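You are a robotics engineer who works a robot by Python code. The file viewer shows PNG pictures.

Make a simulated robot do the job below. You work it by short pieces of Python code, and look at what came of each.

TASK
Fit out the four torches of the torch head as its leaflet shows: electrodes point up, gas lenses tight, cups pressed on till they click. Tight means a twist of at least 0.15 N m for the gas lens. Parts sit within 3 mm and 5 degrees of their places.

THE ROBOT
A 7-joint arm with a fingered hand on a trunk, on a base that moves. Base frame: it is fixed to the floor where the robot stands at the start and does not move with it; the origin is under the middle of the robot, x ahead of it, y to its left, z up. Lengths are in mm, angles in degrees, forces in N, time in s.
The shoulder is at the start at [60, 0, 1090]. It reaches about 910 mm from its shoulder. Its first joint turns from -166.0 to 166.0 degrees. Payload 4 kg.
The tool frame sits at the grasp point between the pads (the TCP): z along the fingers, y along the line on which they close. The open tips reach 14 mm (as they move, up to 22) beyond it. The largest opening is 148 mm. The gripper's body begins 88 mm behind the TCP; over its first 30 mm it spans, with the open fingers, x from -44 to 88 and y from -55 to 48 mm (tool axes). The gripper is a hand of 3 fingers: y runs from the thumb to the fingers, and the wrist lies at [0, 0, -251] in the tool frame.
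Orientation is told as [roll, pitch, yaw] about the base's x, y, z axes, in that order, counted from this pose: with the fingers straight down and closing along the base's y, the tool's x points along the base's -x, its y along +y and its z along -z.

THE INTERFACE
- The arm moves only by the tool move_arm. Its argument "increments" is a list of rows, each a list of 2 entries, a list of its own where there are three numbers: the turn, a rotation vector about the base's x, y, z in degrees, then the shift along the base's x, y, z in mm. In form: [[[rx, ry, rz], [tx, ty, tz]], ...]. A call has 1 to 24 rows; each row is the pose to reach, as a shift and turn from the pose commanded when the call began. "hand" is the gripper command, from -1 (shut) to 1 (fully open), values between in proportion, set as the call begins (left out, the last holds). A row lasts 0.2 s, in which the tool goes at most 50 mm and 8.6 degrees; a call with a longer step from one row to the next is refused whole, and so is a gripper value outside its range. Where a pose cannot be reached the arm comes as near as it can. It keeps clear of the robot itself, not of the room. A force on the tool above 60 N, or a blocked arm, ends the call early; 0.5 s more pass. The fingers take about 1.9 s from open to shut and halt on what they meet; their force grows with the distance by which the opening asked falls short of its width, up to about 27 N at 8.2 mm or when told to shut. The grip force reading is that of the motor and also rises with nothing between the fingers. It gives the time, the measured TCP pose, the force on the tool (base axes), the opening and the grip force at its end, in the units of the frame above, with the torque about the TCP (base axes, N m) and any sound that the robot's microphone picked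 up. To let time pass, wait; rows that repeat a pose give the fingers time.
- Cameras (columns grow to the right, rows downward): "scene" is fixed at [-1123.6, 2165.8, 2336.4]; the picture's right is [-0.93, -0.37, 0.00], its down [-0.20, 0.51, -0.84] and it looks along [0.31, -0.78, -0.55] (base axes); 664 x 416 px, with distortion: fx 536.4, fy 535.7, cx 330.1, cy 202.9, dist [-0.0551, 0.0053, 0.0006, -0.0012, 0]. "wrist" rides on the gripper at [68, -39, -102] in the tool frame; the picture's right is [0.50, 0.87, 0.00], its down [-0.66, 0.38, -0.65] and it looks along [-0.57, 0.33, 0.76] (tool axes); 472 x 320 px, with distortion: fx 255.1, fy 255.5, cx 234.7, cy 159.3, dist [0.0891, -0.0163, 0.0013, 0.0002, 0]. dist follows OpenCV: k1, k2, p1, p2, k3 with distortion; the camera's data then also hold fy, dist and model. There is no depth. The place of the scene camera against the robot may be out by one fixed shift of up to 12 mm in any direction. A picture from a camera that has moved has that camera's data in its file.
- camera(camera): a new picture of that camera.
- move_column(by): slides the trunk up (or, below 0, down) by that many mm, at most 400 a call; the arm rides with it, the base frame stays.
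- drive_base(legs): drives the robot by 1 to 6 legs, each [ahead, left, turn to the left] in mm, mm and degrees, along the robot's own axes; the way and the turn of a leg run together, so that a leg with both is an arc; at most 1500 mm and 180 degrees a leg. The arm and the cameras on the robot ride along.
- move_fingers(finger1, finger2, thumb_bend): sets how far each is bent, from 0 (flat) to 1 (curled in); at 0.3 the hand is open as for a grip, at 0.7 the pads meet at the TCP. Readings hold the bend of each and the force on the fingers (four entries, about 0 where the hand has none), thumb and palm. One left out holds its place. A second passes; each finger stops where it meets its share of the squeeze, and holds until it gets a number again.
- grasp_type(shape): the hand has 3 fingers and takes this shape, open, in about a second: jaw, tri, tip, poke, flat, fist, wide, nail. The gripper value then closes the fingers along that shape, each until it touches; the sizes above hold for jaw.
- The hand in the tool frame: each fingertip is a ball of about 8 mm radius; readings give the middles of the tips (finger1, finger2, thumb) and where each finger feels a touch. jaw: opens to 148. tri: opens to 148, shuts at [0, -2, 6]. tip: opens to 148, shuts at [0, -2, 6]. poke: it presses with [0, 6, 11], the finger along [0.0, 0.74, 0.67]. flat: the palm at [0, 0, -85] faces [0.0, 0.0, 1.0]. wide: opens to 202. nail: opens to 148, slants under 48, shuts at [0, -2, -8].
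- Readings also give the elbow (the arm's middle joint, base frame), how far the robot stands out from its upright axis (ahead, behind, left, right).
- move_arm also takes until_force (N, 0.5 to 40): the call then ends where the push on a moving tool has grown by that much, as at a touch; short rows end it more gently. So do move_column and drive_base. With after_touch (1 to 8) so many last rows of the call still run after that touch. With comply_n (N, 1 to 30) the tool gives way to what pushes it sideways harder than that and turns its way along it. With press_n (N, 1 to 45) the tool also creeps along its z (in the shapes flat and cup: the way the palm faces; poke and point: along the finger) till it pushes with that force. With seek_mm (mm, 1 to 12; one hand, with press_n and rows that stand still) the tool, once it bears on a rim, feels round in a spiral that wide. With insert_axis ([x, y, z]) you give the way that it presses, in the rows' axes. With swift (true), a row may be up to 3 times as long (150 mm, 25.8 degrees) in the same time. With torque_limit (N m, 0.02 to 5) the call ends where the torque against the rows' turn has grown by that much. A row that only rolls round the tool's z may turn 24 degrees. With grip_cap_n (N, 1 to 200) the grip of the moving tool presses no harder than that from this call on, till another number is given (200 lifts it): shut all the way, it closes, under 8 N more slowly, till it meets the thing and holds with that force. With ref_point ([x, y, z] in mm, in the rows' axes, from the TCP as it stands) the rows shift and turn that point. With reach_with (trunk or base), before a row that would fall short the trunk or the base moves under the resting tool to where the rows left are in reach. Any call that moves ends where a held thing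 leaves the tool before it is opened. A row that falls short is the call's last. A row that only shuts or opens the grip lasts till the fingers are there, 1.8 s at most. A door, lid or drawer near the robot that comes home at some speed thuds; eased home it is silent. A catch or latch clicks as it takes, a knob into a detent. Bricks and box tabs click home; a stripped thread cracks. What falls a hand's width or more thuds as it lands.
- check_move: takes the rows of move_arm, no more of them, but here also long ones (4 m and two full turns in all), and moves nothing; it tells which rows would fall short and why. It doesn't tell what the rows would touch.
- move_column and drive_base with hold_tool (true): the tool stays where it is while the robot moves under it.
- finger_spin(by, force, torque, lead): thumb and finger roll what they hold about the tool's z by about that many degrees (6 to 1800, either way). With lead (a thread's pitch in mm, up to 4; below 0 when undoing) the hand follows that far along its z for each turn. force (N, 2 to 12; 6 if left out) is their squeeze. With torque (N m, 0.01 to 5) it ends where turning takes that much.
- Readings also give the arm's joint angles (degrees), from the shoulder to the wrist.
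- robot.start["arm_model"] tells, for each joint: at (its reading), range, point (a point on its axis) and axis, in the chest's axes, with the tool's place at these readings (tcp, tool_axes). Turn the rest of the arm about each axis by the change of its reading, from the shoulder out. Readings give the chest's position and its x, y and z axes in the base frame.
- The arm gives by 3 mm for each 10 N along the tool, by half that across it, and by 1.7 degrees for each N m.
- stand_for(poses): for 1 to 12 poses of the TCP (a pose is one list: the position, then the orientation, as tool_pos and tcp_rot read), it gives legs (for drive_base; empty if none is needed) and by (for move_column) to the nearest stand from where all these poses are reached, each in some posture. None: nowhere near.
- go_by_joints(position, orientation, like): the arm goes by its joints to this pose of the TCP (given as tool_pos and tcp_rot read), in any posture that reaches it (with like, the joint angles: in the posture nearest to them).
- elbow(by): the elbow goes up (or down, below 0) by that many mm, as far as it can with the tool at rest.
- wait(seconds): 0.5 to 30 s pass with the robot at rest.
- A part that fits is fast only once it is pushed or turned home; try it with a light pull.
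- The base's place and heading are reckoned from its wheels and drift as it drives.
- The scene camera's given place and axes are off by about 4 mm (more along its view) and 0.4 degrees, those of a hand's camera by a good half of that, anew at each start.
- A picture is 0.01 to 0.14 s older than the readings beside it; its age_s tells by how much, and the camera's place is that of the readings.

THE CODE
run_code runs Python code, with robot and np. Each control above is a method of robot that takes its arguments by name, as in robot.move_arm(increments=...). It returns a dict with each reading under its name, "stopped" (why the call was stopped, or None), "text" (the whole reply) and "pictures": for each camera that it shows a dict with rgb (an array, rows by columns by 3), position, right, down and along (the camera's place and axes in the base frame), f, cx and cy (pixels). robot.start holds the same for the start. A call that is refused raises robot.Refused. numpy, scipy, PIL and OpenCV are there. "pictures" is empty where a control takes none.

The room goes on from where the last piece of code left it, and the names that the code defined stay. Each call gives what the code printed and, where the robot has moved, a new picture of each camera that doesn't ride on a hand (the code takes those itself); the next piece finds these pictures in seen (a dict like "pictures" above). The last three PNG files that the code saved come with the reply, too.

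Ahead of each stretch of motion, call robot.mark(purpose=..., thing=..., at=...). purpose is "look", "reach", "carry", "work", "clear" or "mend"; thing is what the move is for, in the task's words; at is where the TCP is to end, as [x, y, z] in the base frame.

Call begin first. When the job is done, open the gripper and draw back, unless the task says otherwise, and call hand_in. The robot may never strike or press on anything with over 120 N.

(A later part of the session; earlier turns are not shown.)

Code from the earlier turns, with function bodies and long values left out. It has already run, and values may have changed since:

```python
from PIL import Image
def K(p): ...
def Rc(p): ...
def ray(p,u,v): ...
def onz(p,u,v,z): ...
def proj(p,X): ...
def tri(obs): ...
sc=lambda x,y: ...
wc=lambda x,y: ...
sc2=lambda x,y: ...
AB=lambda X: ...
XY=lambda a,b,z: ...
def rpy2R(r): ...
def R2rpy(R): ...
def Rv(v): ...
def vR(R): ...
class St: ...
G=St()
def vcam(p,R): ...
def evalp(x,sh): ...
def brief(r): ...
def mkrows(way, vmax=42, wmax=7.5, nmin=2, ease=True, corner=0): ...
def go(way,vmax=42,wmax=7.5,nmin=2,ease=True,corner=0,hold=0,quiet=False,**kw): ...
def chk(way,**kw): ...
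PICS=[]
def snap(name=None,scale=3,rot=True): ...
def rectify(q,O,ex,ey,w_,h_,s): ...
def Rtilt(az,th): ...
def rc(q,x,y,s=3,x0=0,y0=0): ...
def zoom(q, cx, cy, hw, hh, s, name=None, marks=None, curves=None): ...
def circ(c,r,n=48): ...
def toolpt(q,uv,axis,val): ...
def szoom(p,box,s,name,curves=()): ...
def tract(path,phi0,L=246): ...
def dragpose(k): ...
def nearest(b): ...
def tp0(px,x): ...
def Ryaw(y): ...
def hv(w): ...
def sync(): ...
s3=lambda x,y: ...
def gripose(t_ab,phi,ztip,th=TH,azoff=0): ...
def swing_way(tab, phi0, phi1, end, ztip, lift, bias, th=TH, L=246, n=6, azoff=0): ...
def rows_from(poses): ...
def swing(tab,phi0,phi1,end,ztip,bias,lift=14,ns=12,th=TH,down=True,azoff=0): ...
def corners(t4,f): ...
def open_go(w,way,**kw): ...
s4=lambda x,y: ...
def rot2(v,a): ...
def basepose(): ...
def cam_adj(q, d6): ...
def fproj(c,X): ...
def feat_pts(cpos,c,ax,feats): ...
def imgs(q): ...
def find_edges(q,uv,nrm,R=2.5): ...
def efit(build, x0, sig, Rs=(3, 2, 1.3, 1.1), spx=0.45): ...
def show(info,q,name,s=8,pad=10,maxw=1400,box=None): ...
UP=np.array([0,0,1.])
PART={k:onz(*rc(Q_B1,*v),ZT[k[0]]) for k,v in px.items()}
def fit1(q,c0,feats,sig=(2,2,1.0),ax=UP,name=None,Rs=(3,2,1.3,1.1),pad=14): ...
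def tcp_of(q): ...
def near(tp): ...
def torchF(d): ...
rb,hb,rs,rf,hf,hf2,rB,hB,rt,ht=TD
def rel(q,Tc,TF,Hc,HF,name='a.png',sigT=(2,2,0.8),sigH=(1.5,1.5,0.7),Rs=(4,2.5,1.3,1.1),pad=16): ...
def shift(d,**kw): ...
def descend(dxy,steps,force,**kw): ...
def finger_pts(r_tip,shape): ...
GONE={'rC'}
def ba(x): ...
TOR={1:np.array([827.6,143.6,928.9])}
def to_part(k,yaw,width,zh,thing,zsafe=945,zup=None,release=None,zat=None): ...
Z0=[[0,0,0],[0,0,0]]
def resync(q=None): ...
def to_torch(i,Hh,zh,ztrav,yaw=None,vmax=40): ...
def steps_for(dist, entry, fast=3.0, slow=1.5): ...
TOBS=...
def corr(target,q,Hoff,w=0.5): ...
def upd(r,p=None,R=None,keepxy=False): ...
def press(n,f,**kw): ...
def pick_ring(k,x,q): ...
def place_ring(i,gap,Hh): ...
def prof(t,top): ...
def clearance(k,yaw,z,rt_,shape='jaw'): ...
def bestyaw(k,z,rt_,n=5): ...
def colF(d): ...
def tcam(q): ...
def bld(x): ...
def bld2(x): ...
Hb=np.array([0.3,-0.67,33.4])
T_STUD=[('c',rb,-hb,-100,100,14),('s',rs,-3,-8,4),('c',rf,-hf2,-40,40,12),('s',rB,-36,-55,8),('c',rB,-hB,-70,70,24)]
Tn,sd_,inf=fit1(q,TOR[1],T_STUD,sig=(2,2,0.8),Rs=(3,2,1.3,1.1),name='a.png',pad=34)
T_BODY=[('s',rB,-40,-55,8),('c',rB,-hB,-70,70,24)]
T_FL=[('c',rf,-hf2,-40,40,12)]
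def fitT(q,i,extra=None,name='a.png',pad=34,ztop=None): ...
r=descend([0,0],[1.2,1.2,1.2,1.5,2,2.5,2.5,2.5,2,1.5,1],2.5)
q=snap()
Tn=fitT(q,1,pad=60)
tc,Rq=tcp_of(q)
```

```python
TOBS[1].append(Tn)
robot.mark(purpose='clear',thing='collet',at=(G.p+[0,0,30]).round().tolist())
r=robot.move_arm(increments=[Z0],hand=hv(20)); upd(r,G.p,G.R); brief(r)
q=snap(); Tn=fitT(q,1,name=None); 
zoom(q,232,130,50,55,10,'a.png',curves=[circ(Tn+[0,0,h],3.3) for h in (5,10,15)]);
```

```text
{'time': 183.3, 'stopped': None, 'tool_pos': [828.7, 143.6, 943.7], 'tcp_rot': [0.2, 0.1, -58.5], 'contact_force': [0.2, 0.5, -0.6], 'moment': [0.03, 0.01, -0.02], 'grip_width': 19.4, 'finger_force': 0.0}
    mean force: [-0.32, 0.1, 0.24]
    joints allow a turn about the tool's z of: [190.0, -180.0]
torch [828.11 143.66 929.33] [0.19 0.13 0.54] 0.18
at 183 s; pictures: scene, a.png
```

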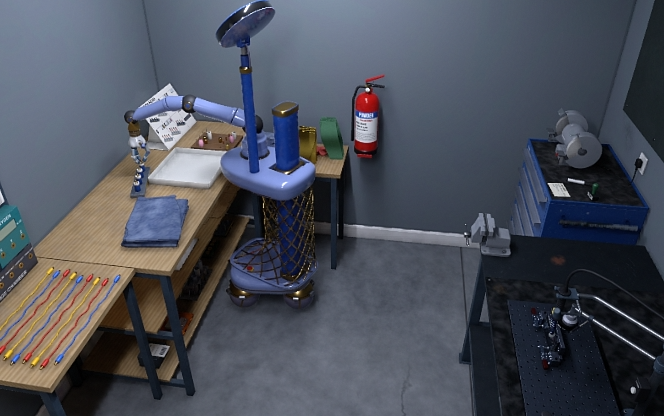

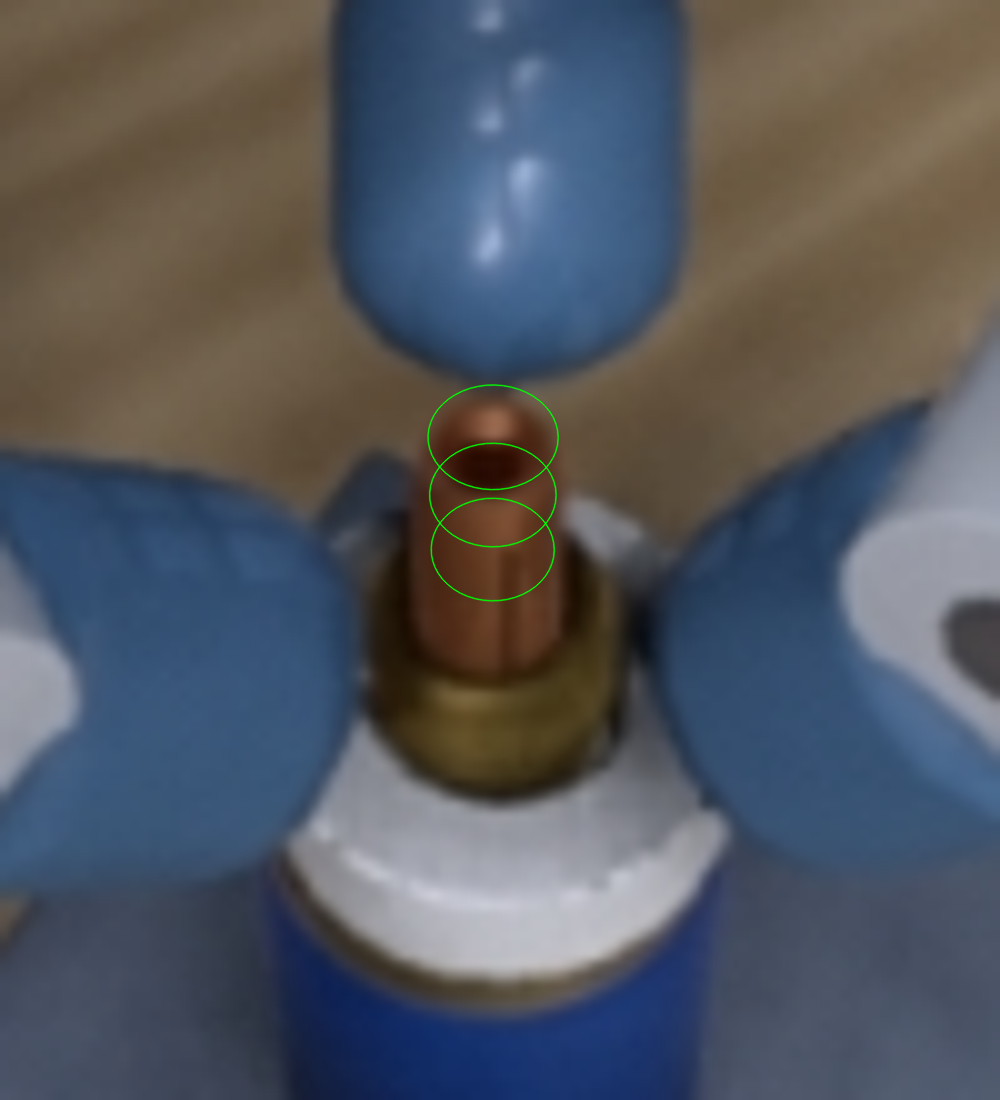

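```python
HC=np.array([-0.7,0.0,0])
COL=[('s',4.0,-5,-17,8),('c',4.2,-20.2,-65,65,12),('c',3.45,0.0,100,260,10)]
def fitC(q,c0,name=None,pad=40):
    x,_,_=efit(lambda x:[(q,q,x,UP,COL)],c0,(2,2,0.4),Rs=(5,3.5,2.5))
    x,sd_,inf=efit(lambda y:[(q,q,y,UP,COL)],x,(1.5,1.5,0.5),Rs=(1.5,1.1))
    tc,Rq=tcp_of(q); print('part',x,round(inf['rms'],2),'in tool',Rq.T@(x-tc))
    return x,show(inf,q,name,pad=pad)
def approach_collet(k,yaw):
    q=to_part(k,yaw,18,914,'collet',zup=972,zat=890); resync(q)
    c0=PART[k].copy(); c0[2]=889.8
    x,a1=fitC(q,c0)
    d=corr(x,q,HC,0.65); d[2]+=0.3
    go([(G.p+[d[0],d[1],d[2]+12],G.R),(G.p+d,G.R)],vmax=9)
    q=snap(); x,a2=fitC(q,x)
    h=min(a1.shape[0],a2.shape[0]); Image.fromarray(np.hstack([a1[:h],a2[:h]])).save('a.png'); return q,x
q,x=approach_collet('c3',-115)
```

```text
{'time': 186.7, 'stopped': None, 'tool_pos': [585.3, -317.0, 912.0], 'tcp_rot': [0.2, 0.2, -114.9], 'contact_force': [0.5, 0.2, -0.9], 'moment': [0.02, 0.04, -0.04], 'grip_width': 18.3, 'finger_force': 0.1}
    joints allow a turn about the tool's z of: [230.0, -210.0]
part [ 583.61 -313.63  889.49] 0.47 in tool [ 2.09 -1.65 23.04]
{'time': 187.8, 'stopped': None, 'tool_pos': [584.8, -313.4, 890.6], 'tcp_rot': [0.2, 0.2, -114.9], 'contact_force': [0.2, 0.8, 0.5], 'moment': [0.02, 0.01, 0.02], 'grip_width': 18.3, 'finger_force': 0.1}
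    joints allow a turn about the tool's z of: [230.0, -220.0]
part [ 585.03 -314.32  889.69] 0.29 in tool [-1.58  0.28  1.62]
at 188 s; pictures: scene, a.png
```

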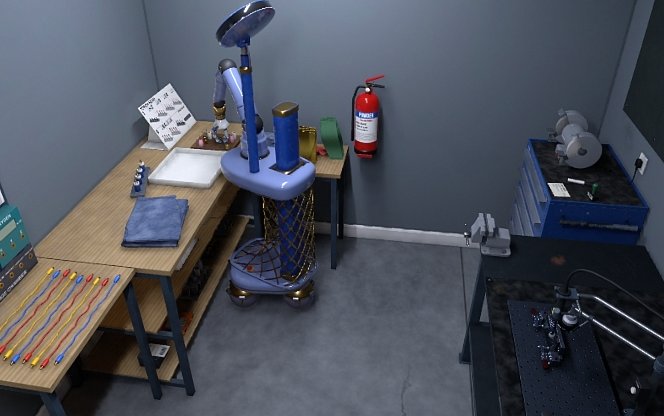

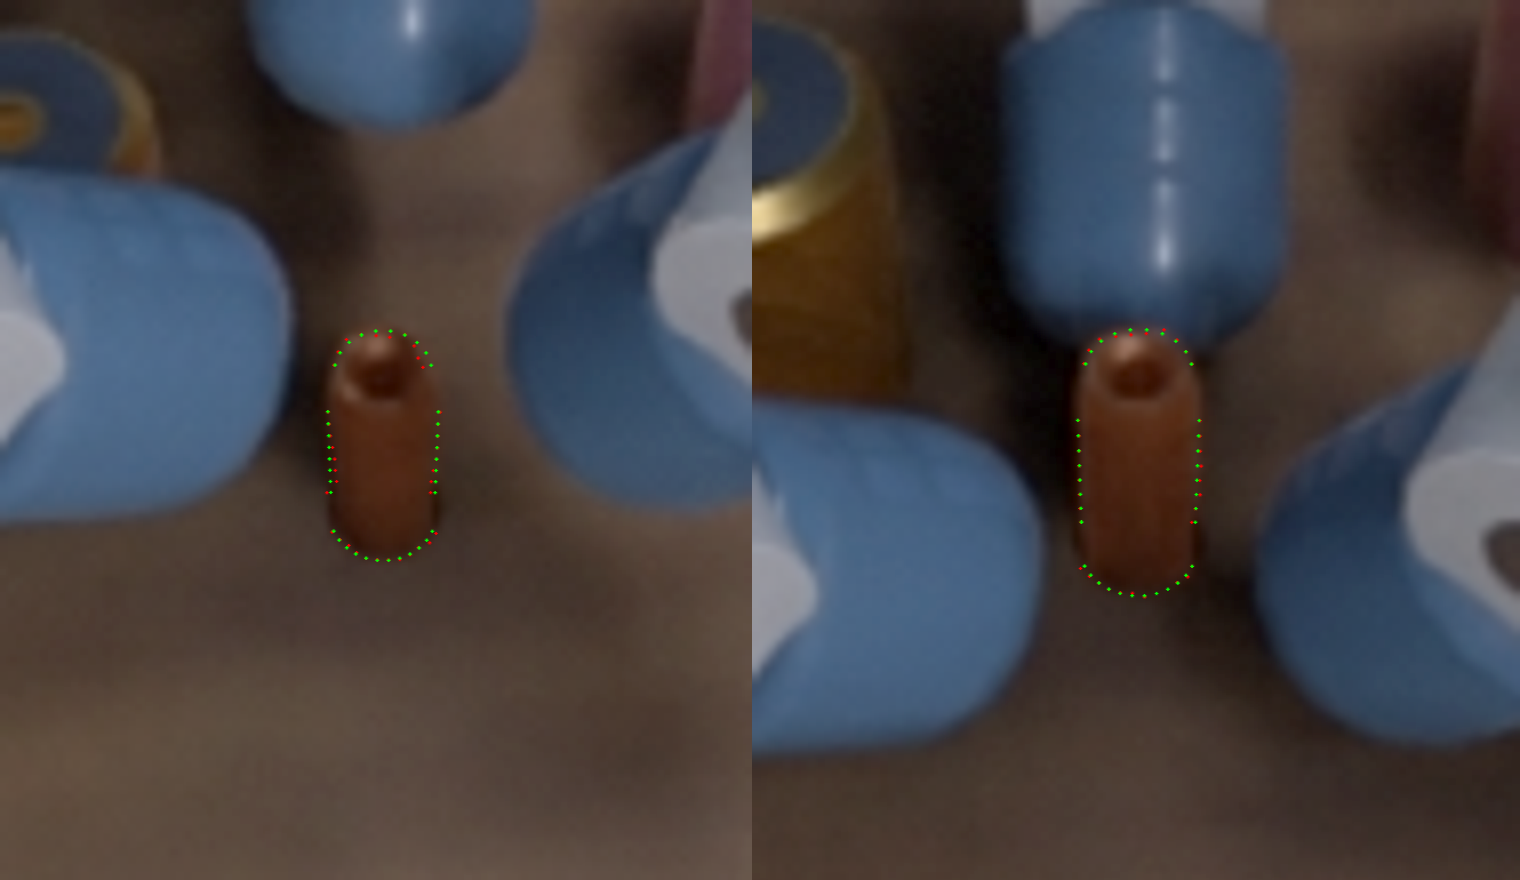

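```python
def grab(k,x,q,cap,Hoff,lift,thing,i,zat):
    tc,Rq=tcp_of(q); d=(x-tc-Rq@Hoff)*[0.7,0.7,0]
    if np.linalg.norm(d)<0.4: d*=0
    rows=([[[0,0,0],d.round(2).tolist()]]*3 if d.any() else [Z0]*2)
    r=robot.move_arm(increments=rows,hand=-1,grip_cap_n=cap); upd(r,G.p+d,G.R)
    if r['finger_force']<0.6*cap: r=robot.wait(seconds=0.5); upd(r,G.p,G.R)
    brief(r); print(r['finger forces'],r['fingertips']); GONE.add(k)
    robot.mark(purpose='carry',thing=thing,at=[round(TOR[i][0]),round(TOR[i][1]),zat])
    r=go([(G.p+[0,0,lift],G.R)],vmax=7,quiet=True); print(r['contact_force'],r['grip_width'],r['finger forces'],r['stopped'])
    return r
LC_=32.4
def held_collet(q,top0,name=None):
    def bld(x):
        ax=np.array([x[3],x[4],-1.]);return [(q,tcam(q),x[:3],ax,[('c',3.4,0.0,110,250,14),('c',2.35,-0.3,-80,80,10),('c',3.8,-LC_,-65,65,16)])]
    x,sd_,inf=efit(bld,np.r_[top0,0,0],[1.2,1.2,.35,.06,.06],Rs=(3.5,2.5,1.3,1.1))
    ax=np.array([x[3],x[4],-1.]);ax/=np.linalg.norm(ax); bot=x[:3]-LC_*ax
    print('top',x[:3],'tilt',np.degrees(x[3:5]),'bottom',bot,round(inf['rms'],2)); return x[:3],bot,show(inf,q,name,s=12,pad=12)
def side(name,*ims):
    h=max(a.shape[0] for a in ims); Image.fromarray(np.hstack([np.pad(a,((0,h-a.shape[0]),(0,0),(0,0))) for a in ims])).save(name)
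def fitT(q,i,extra=None,name='a.png',pad=34):
    x,_,_=efit(lambda x:[(q,q,x,UP,T_BODY)],TOR[i].copy(),(2,2,0.5),Rs=(6,4,2.5,1.5))
    F=T_BODY+(T_FL if extra is None else extra)
    x,sd_,inf=efit(lambda y:[(q,q,y,UP,F)],x,(1.5,1.5,0.7),Rs=(1.3,1.1,1.0))
    G.im=show(inf,q,name,pad=pad)
    print('torch',x,round(inf['rms'],2)); return x
def over_torch_collet(i,top0):
    q=to_torch(i,[-0.5,-0.2,0],967,988)
    top,bot,a1=held_collet(q,top0); Tn=fitT(q,i,name=None); side('a.png',a1,G.im); TOBS[i].append(Tn); TOR[i]=np.mean(TOBS[i],0)
    tc,Rq=tcp_of(q); gap=Tn-tc-Rq@bot; cg=TOR[i]-G.p-G.R@bot; print('gap',gap,'cmd gap',cg); return top,bot,gap,cg
top0=np.array([-0.9,0.1,1.4])
r=grab('c3',x,q,6,HC,16,'collet',2,944)
top,bot,gap,cg=over_torch_collet(2,top0)
```

```text
{'time': 189.2, 'stopped': None, 'tool_pos': [584.7, -313.5, 890.7], 'tcp_rot': [0.2, 0.1, -114.9], 'contact_force': [1.4, -0.1, 0.1], 'moment': [0.04, 0.03, 0.03], 'grip_width': 4.6, 'finger_force': 4.7}
    mean force: [0.11, -0.4, 0.55]
    touch: [[3.5, 1.8, 5.9], [-3.1, 2.6, 5.8], [0.7, -3.0, 5.2]]
    joints allow a turn about the tool's z of: [230.0, -220.0]
[3.8, 3.7, 0.0, 0.0, 3.2, 0.0] [[9.1, 5.1, 5.8], [-9.2, 5.0, 5.9], [-0.2, -9.7, 4.2]]
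[0.2, 0.1, -0.9] 4.6 [3.8, 3.5, 0.0, 0.0, 3.2, 0.0] None
{'time': 194.6, 'stopped': None, 'tool_pos': [791.6, 203.0, 969.2], 'tcp_rot': [0.0, 0.0, -58.6], 'contact_force': [0.4, 0.3, 0.5], 'moment': [-0.02, 0.02, 0.01], 'grip_width': 4.7, 'finger_force': 4.6}
    touch: [[3.9, 1.6, 5.6], [-3.3, 3.6, 6.0], [0.5, -3.0, 4.5]]
    joints allow a turn about the tool's z of: [190.0, -180.0]
[4.3, 4.3, 0.0, 0.0, 3.0, 0.0]
top [-0.73  0.29  1.42] tilt [-2.41  2.46] bottom [ 0.63 -1.1  33.76] 0.37
torch [788.73 204.83 929.19] 0.58
gap [-0.09  0.69 -6.31] cmd gap [ 0.86 -0.24 -4.06]
at 195 s; pictures: scene, a.png
```

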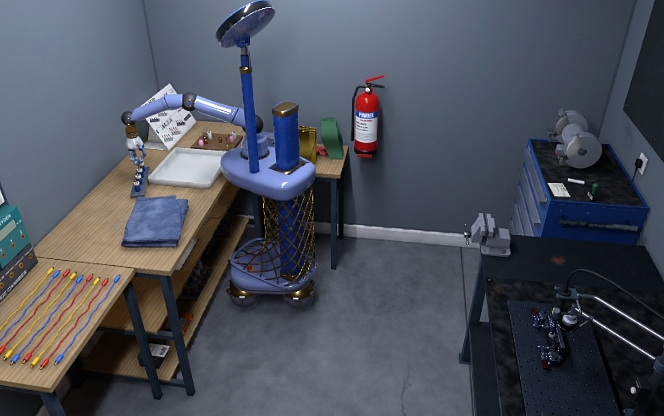

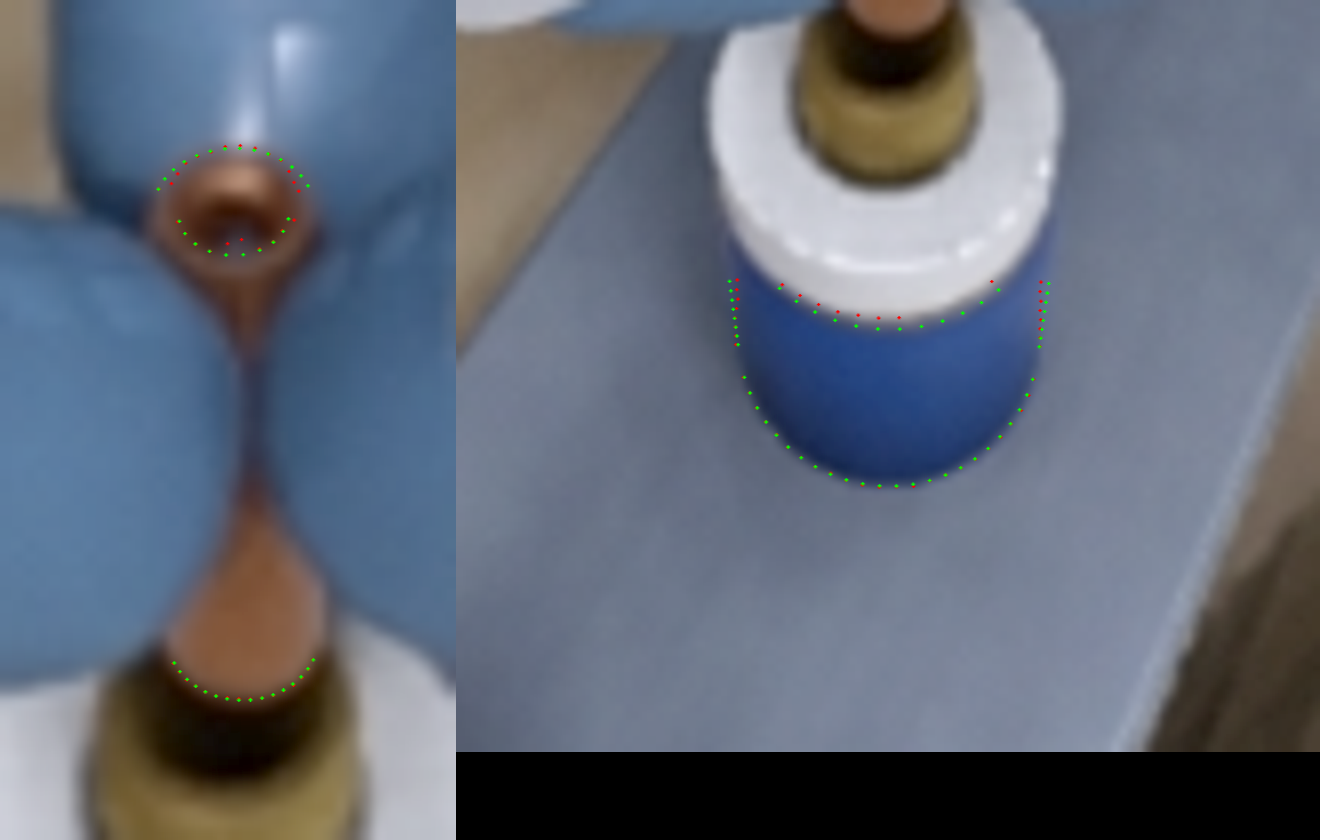

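```python
import inspect
print(T_BODY,T_FL)
q=snap('w.png',2)
top,bot,a1=held_collet(q,top0); Tn=fitT(q,1,extra=[],name=None); side('a.png',a1,G.im)
tc,Rq=tcp_of(q); print('gap',Tn-tc-Rq@bot,'cmd',TOR[1]-G.p-G.R@bot, TOBS[1],TOR)
```

```text
[('s', np.float64(14.701572827229635), -40, -55, 8), ('c', np.float64(14.701572827229635), np.float64(-57.31188346641532), -70, 70, 24)] [('c', np.float64(13.862071449130237), np.float64(-22.140990053298722), -40, 40, 12)]
top [-0.74  0.27  1.43] tilt [-2.43  2.41] bottom [ 0.63 -1.09 33.77] 0.4
torch [830.1  144.07 929.12] 0.56
gap [ 41.27 -60.07  -6.37] cmd [ 38.73 -61.2   -4.19] [array([827.62, 142.85, 928.87]), array([827.82, 143.49, 929.59]), array([828.16, 144.21, 928.8 ]), array([826.74, 142.91, 928.9 ]), array([827.79, 143.22, 929.14]), array([826.8 , 143.56, 929.28]), array([828.  , 143.72, 929.58])] {1: array([827.59, 143.37, 929.04]), 2: array([789.71, 204.32, 929.18]), 3: array([751.38, 265.58, 929.2 ]), 4: array([713.87, 327.48, 929.14])}
at 195 s; pictures: w.png, a.png
```

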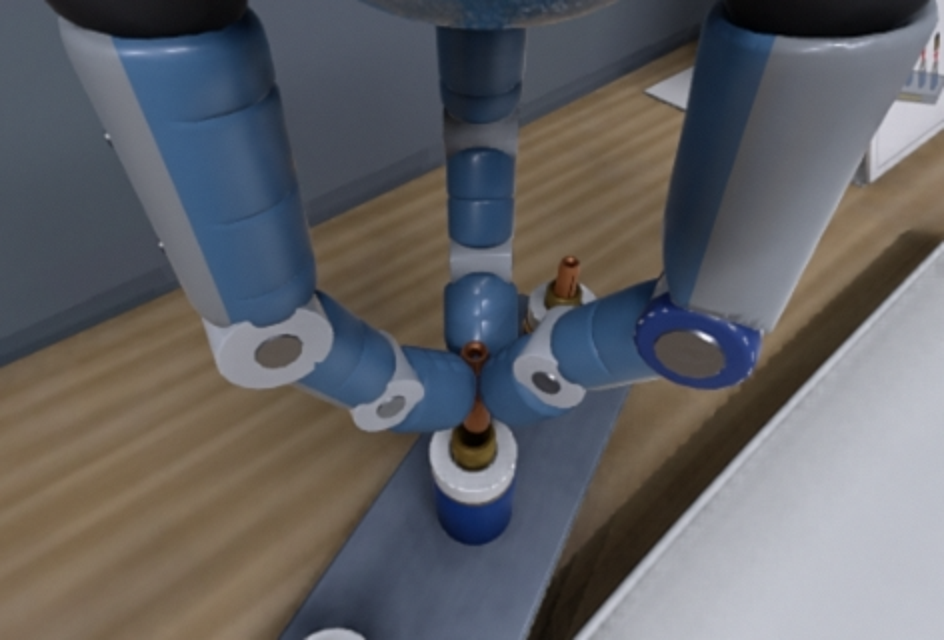

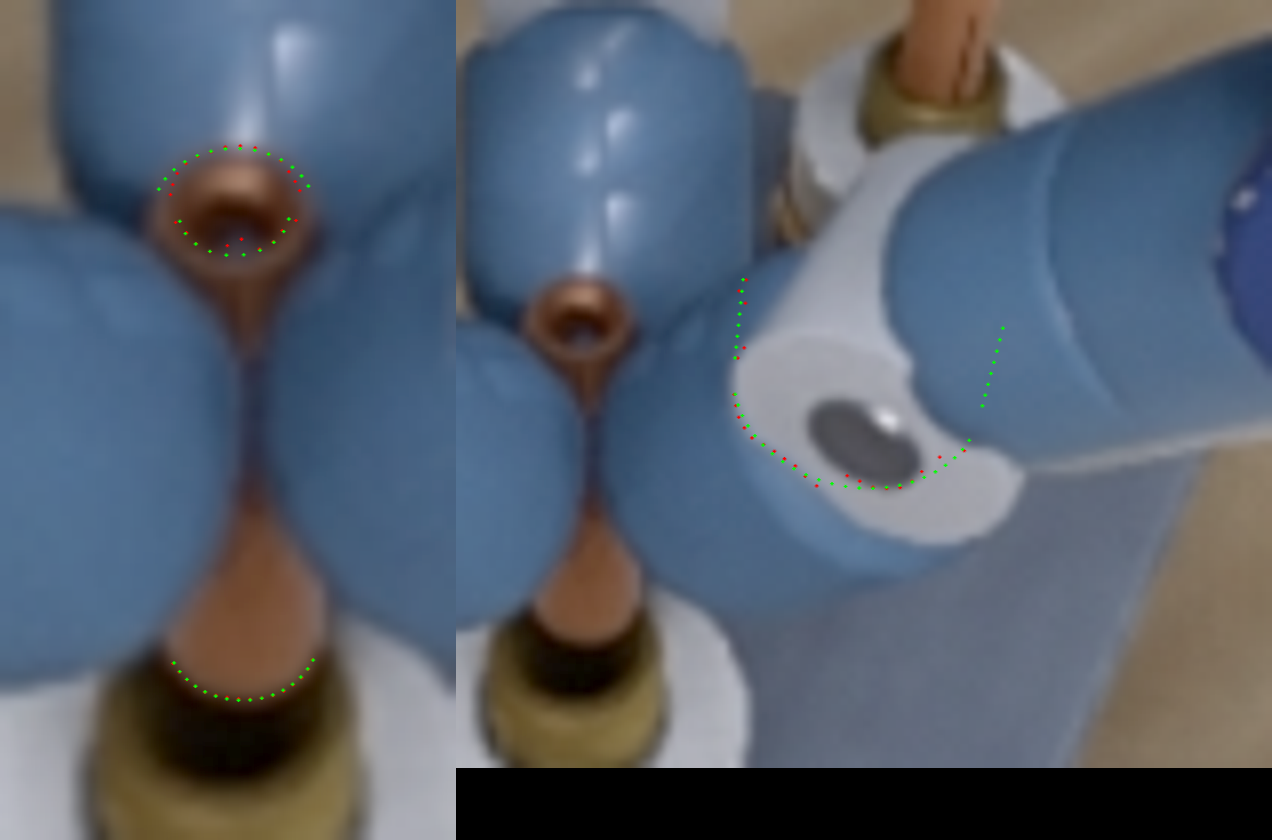

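```python
Tn=fitT(q,2,extra=[],name=None); side('a.png',a1,G.im)
tc,Rq=tcp_of(q); print('gap',Tn-tc-Rq@bot,'cmd',TOR[2]-G.p-G.R@bot, TOBS[2])
print(G.last['text'])
```

```text
torch [788.72 204.85 929.08] 0.24
gap [-0.11  0.7  -6.41] cmd [ 0.86 -0.25 -4.05] [array([790.07, 204.52, 928.97]), array([790.34, 203.62, 929.39]), array([788.73, 204.83, 929.19])]
time: 194.6
tool_pos: [791.6, 203.0, 969.2]
tcp_rot: [0.0, 0.0, -58.6]
contact_force: [0.4, 0.3, 0.5]
moment: [-0.02, 0.02, 0.01]
grip_width: 4.7
finger_force: 4.6
shape: tip
bend: [0.69, 0.69, 0.69]
finger forces: [4.3, 4.3, 0.0, 0.0, 3.0, 0.0]
fingertips: [[9.1, 5.1, 5.8], [-9.2, 5.0, 5.9], [-0.2, -9.7, 4.2]]
touch: [[3.9, 1.6, 5.6], [-3.3, 3.6, 6.0], [0.5, -3.0, 4.5]]
joint angles: [-31.7, 60.8, 13.2, 48.8, -12.1, 71.5, 0.3]
elbow: [516.3, 44.0, 1288.2]
joints allow a turn about the tool's z of: [190.0, -180.0]
trunk travel left (down, up): [-590.0, 0.0]
robot x, y, heading: [167.3, -66.5, -10.7]
stands out: [615.0, 308.0, 434.0, 325.0]
chest position: [170.1, -66.1, 1155.4]
chest axes: [[0.9831, -0.1832, 0.0], [0.1832, 0.9831, -0.0002], [0.0001, 0.0002, 1.0]]
at 195 s; pictures: a.png
```

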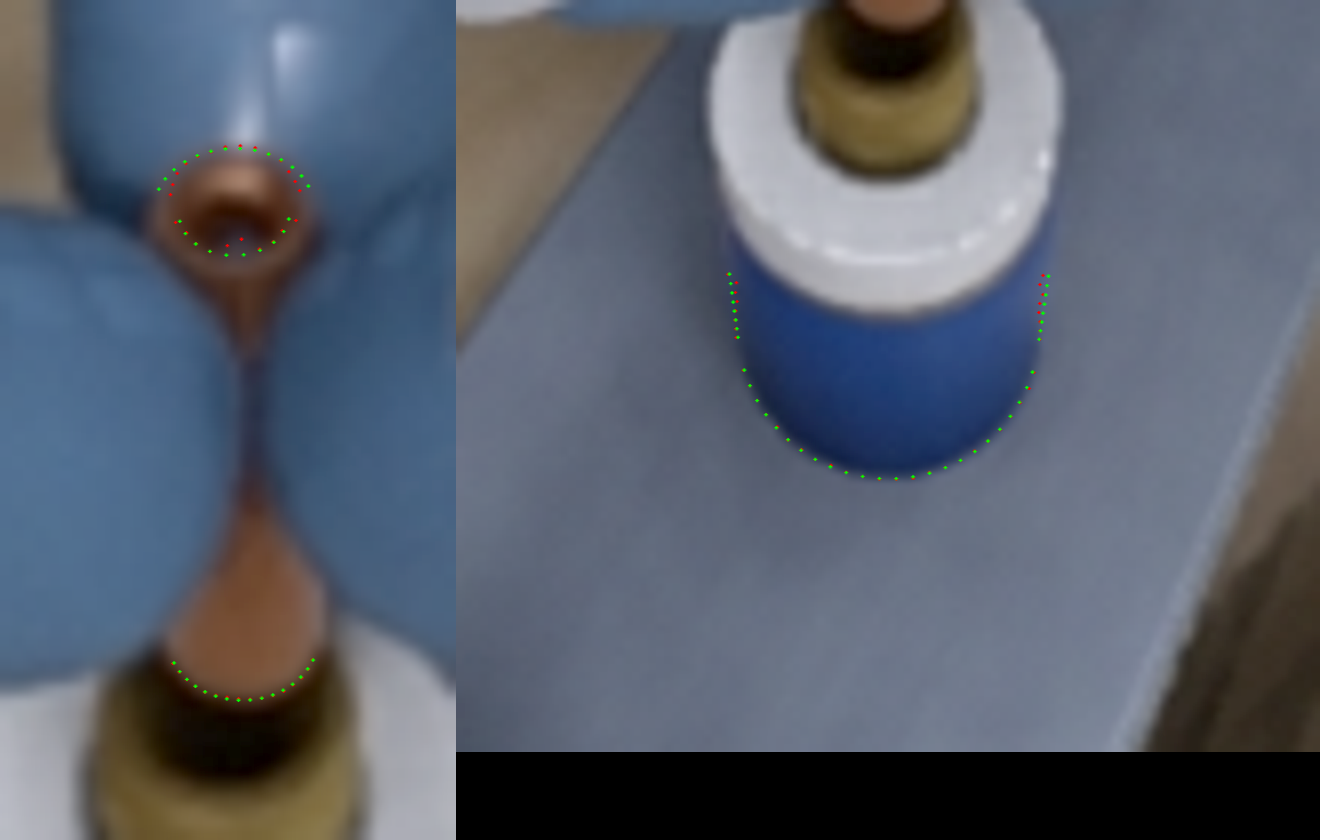

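```python
r=descend([0.3,0.3],steps_for(23,5),2.5)
q=snap(); top,bot,a1=held_collet(q,top); Tn=fitT(q,2,extra=[],name=None); side('a.png',a1,G.im); print(G.p)
```

```text
{'time': 197.0, 'stopped': None, 'tool_pos': [790.7, 204.1, 945.4], 'tcp_rot': [0.1, 0.0, -58.6], 'contact_force': [-0.5, 0.6, 0.1], 'moment': [0.02, 0.01, 0.01], 'grip_width': 5.1, 'finger_force': 4.1}
    touch: [[4.9, 2.2, 6.2], [-3.1, 3.7, 5.4], [-0.8, -3.4, 4.9]]
    joints allow a turn about the tool's z of: [190.0, -190.0]
top [-0.98  0.43  1.43] tilt [-2.56  4.96] bottom [ 0.46 -2.36 33.68] 0.49
torch [789.58 205.09 928.77] 0.26
[790.41 204.9  944.  ]
at 197 s; pictures: scene, a.png
```

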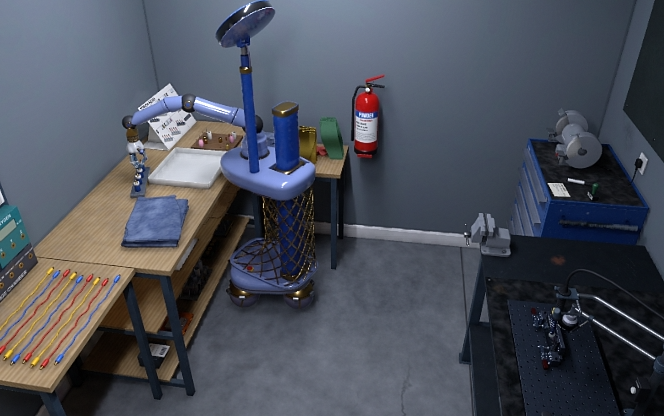

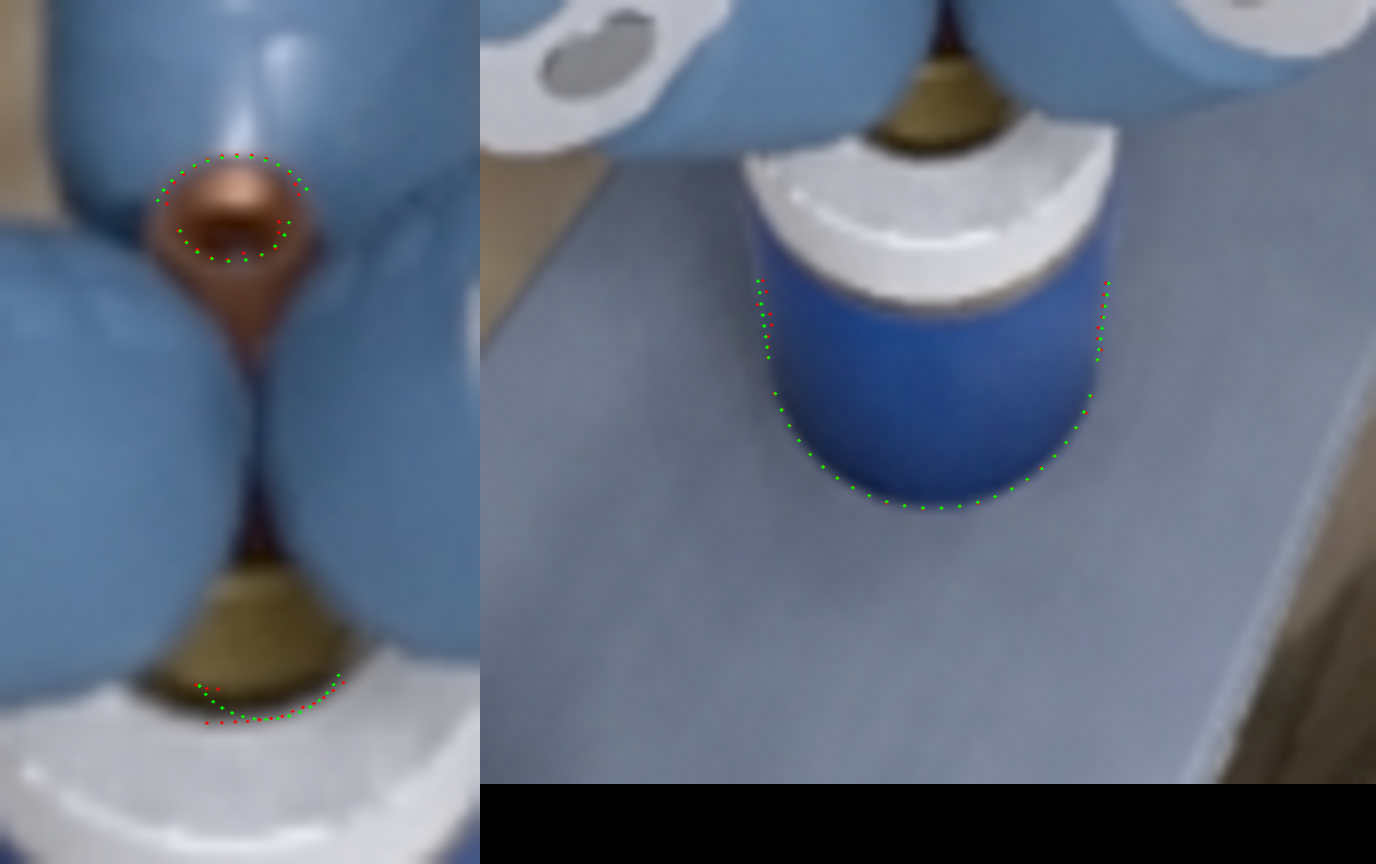

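```python
robot.mark(purpose='clear',thing='collet',at=[790,205,944])
r=robot.move_arm(increments=[Z0],hand=hv(18)); upd(r,G.p,G.R); brief(r)
q2=snap(); zoom(q2,236,140,50,50,8,'b.png')
for k in ('c1','c2'): bestyaw(k,890,(17,10))
print(clearance('c1',-38,890,(17,10)))
q,x=approach_collet('c1',-38); print(x, tcp_of(q)[0])
```

```text
{'time': 198.4, 'stopped': None, 'tool_pos': [790.9, 204.2, 945.1], 'tcp_rot': [0.1, 0.0, -58.6], 'contact_force': [0.4, 0.4, 0.0], 'moment': [-0.03, 0.0, 0.02], 'grip_width': 17.0, 'finger_force': 0.1}
    mean force: [-0.33, 0.38, -0.06]
    joints allow a turn about the tool's z of: [190.0, -190.0]
c1 [(12.2, -36, 'w2'), (12.2, -39, 'c2'), (11.7, -42, 'c2'), (11.4, -45, 'c2'), (11.4, -54, 'c2')]
c2 [(3.7, -132, 'p2'), (3.1, -135, 'w2'), (2.5, -129, 'p2'), (1.4, -126, 'p2'), (1.3, -138, 'w2')]
(np.float64(12.349282498614407), 'c2')
{'time': 202.4, 'stopped': None, 'tool_pos': [601.8, -413.2, 912.1], 'tcp_rot': [-0.1, 0.0, -38.2], 'contact_force': [-0.9, -0.2, -0.2], 'moment': [0.03, -0.02, 0.01], 'grip_width': 16.5, 'finger_force': 0.0}
    joints allow a turn about the tool's z of: [310.0, -120.0]
part [ 602.47 -414.47  889.98] 0.34 in tool [-1.28 -0.5  23.71]
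{'time': 203.7, 'stopped': None, 'tool_pos': [602.2, -414.1, 891.4], 'tcp_rot': [-0.1, -0.1, -38.2], 'contact_force': [-0.7, 0.2, -0.9], 'moment': [0.01, -0.01, 0.0], 'grip_width': 16.5, 'finger_force': 0.1}
    joints allow a turn about the tool's z of: [310.0, -120.0]
part [ 601.47 -416.17  890.21] 0.21 in tool [-1.1  -0.72  2.06]
[ 601.47 -416.17  890.21] [ 601.05 -414.91  892.27]
at 204 s; pictures: scene, b.png, a.png
```

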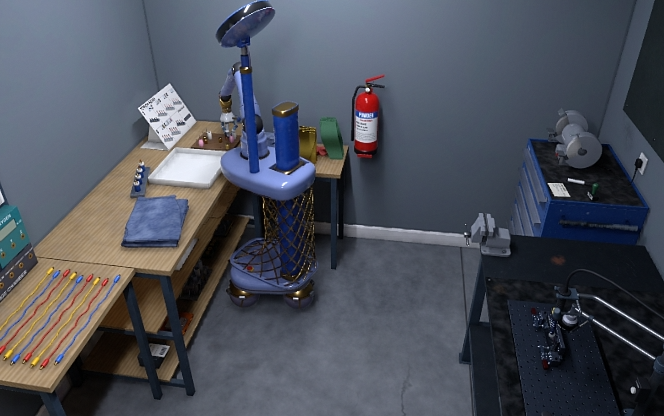

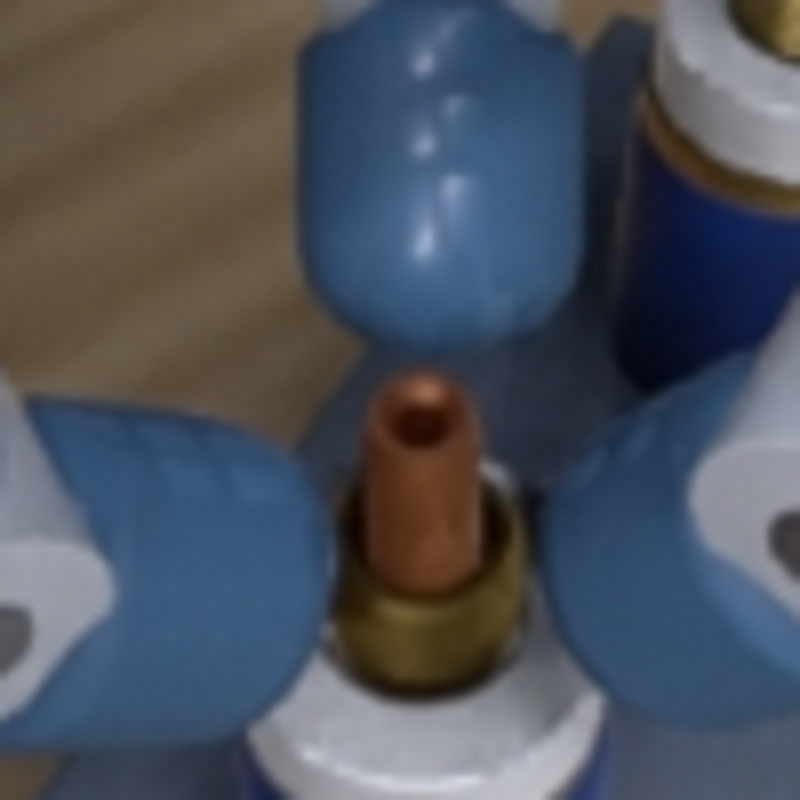

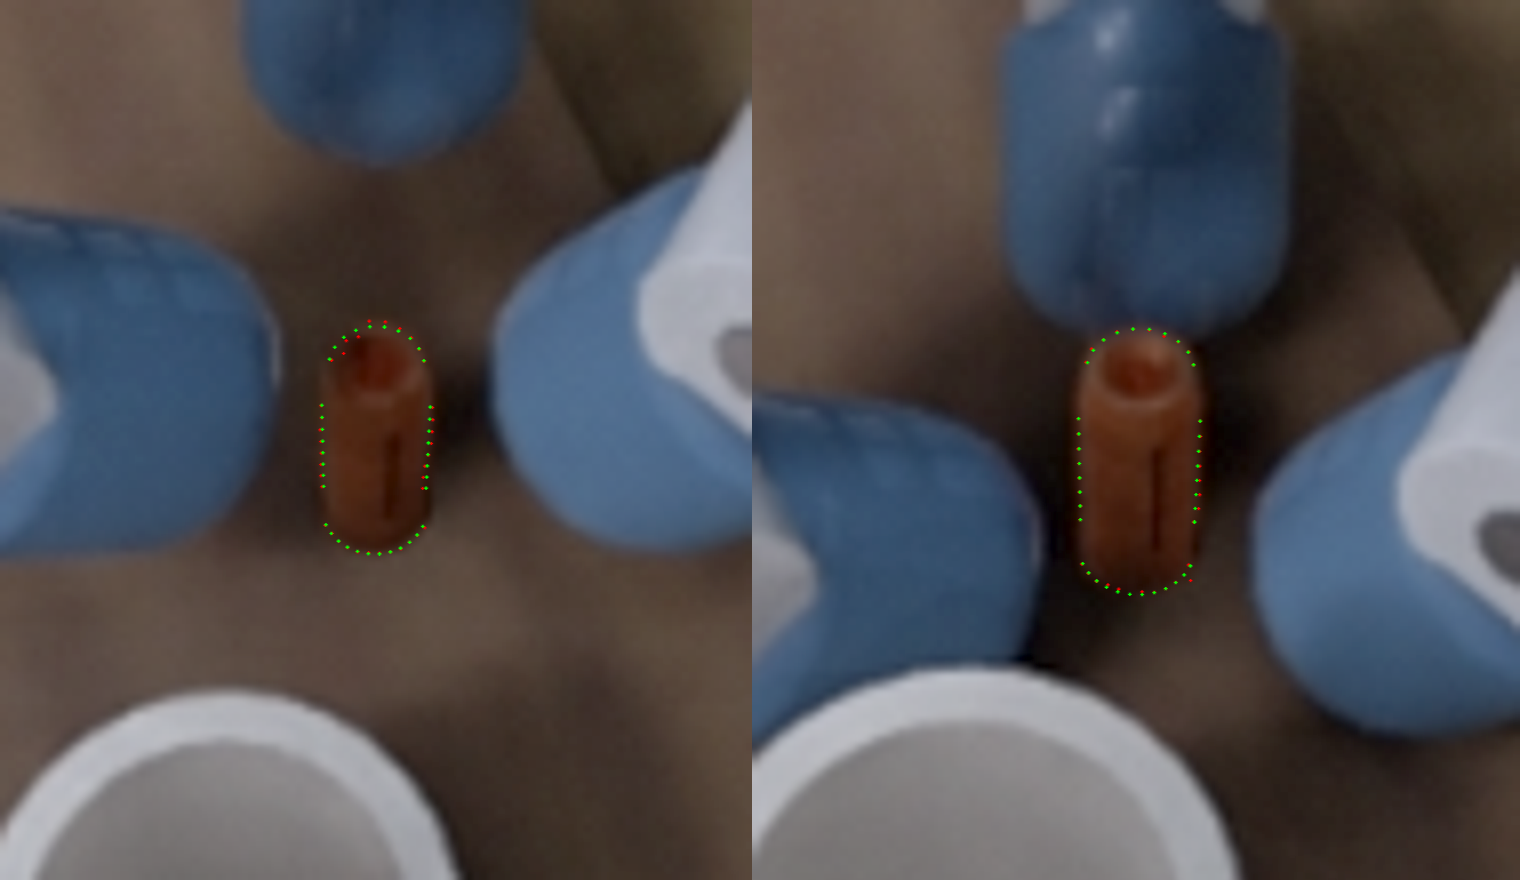

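```python
grab('c1',x,q,6,HC,16,'collet',3,944)
def over_torch_collet(i,top0):
    q=to_torch(i,[-0.5,-0.2,0],967,988)
    top,bot,a1=held_collet(q,top0); Tn=fitT(q,i,extra=[],name=None); side('a.png',a1,G.im); TOBS[i].append(Tn); TOR[i]=np.mean(TOBS[i],0)
    tc,Rq=tcp_of(q); gap=Tn-tc-Rq@bot; cg=TOR[i]-G.p-G.R@bot; print('gap',gap,'cmd gap',cg); return top,bot,gap,cg
top,bot,gap,cg=over_torch_collet(3,top0)
```

```text
{'time': 205.0, 'stopped': None, 'tool_pos': [602.4, -414.5, 891.2], 'tcp_rot': [-0.1, -0.1, -38.2], 'contact_force': [0.8, -0.2, 0.3], 'moment': [0.02, 0.0, 0.0], 'grip_width': 2.1, 'finger_force': 6.1}
    mean force: [0.33, 0.33, -0.12]
    touch: [[2.9, 2.9, 6.8], [-5.1, 3.2, 6.3], [-1.2, -2.9, 5.5]]
    joints allow a turn about the tool's z of: [310.0, -120.0]
[5.5, 6.2, 0.0, 0.0, 5.4, 0.1] [[7.5, 4.2, 6.0], [-8.7, 5.5, 5.5], [0.1, -7.8, 5.7]]
[-0.8, -0.1, -0.9] 2.3 [5.5, 6.2, 0.1, 0.0, 5.5, 0.0] None
{'time': 210.8, 'stopped': None, 'tool_pos': [754.4, 267.5, 970.2], 'tcp_rot': [-0.1, 0.0, -58.5], 'contact_force': [0.5, 0.0, -0.3], 'moment': [0.0, 0.01, 0.02], 'grip_width': 2.6, 'finger_force': 6.3}
    touch: [[3.0, 3.3, 6.1], [-3.6, 3.5, 6.6], [-1.0, -1.6, 5.9]]
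    joints allow a turn about the tool's z of: [180.0, -190.0]
[5.4, 6.7, 0.0, 0.1, 5.0, 0.0]
top [ 0.1  -0.25  1.43] tilt [-0.95  0.95] bottom [ 0.64 -0.79 33.82] 0.5
torch [752.35 265.14 929.29] 0.25
gap [-1.5  -1.5  -8.04] cmd gap [ 1.42 -0.81 -3.96]
at 211 s; pictures: scene, a.png
```

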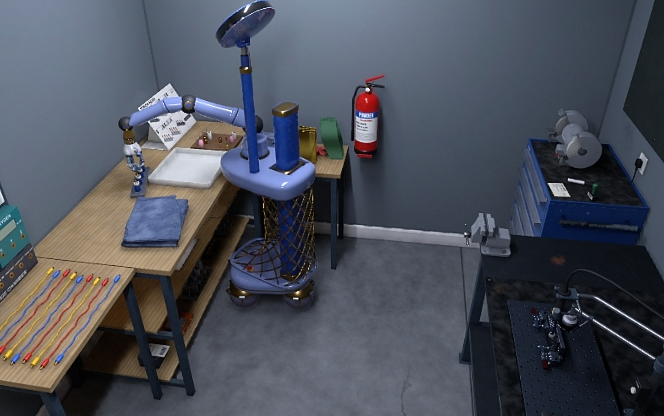

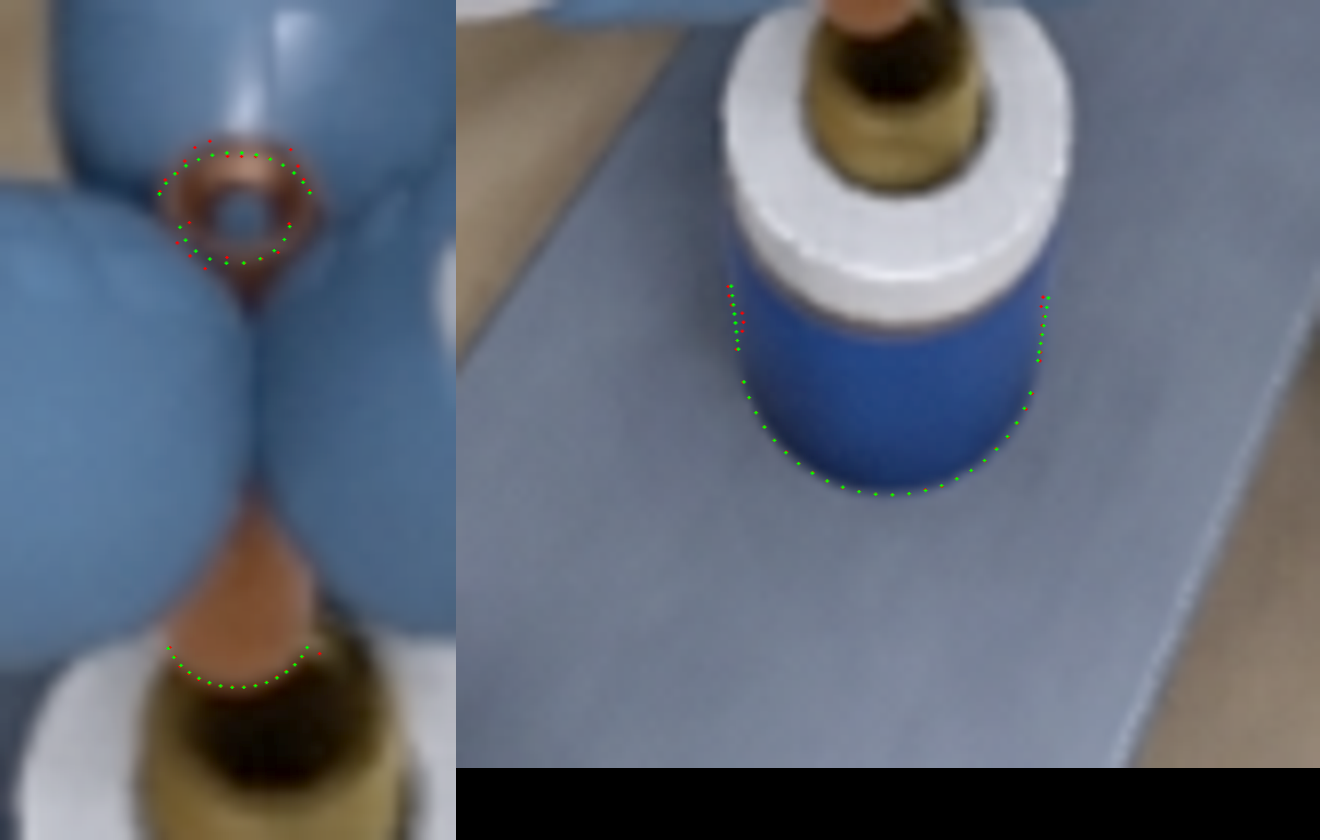

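```python
d=0.55*gap+0.45*cg
r=descend(d[:2],[1.2,1.0,0.3],2.5)
q=snap(); top,bot,a1=held_collet(q,top+[0,0,-0.6]); Tn=fitT(q,3,extra=[],name=None); side('a.png',a1,G.im)
tc,Rq=tcp_of(q); gap=Tn-tc-Rq@bot; cg=TOR[3]-G.p-G.R@bot; print(gap,cg,G.p)
```

```text
{'time': 211.5, 'stopped': None, 'tool_pos': [752.3, 265.2, 967.6], 'tcp_rot': [0.0, 0.0, -58.4], 'contact_force': [1.6, 0.4, -0.3], 'moment': [0.01, -0.01, 0.0], 'grip_width': 3.7, 'finger_force': 6.3}
    touch: [[3.7, 2.7, 5.4], [-3.8, 2.7, 5.2], [-0.8, -3.2, 5.3]]
    joints allow a turn about the tool's z of: [180.0, -190.0]
top [ 0.46 -0.71  0.88] tilt [-0.26  0.24] bottom [ 0.61 -0.84 33.28] 0.4
torch [751.27 265.67 929.4 ] 0.21
[ 0.96 -0.45 -7.39] [ 1.63  0.43 -1.99] [751.1  264.92 964.5 ]
at 212 s; pictures: scene, a.png
```

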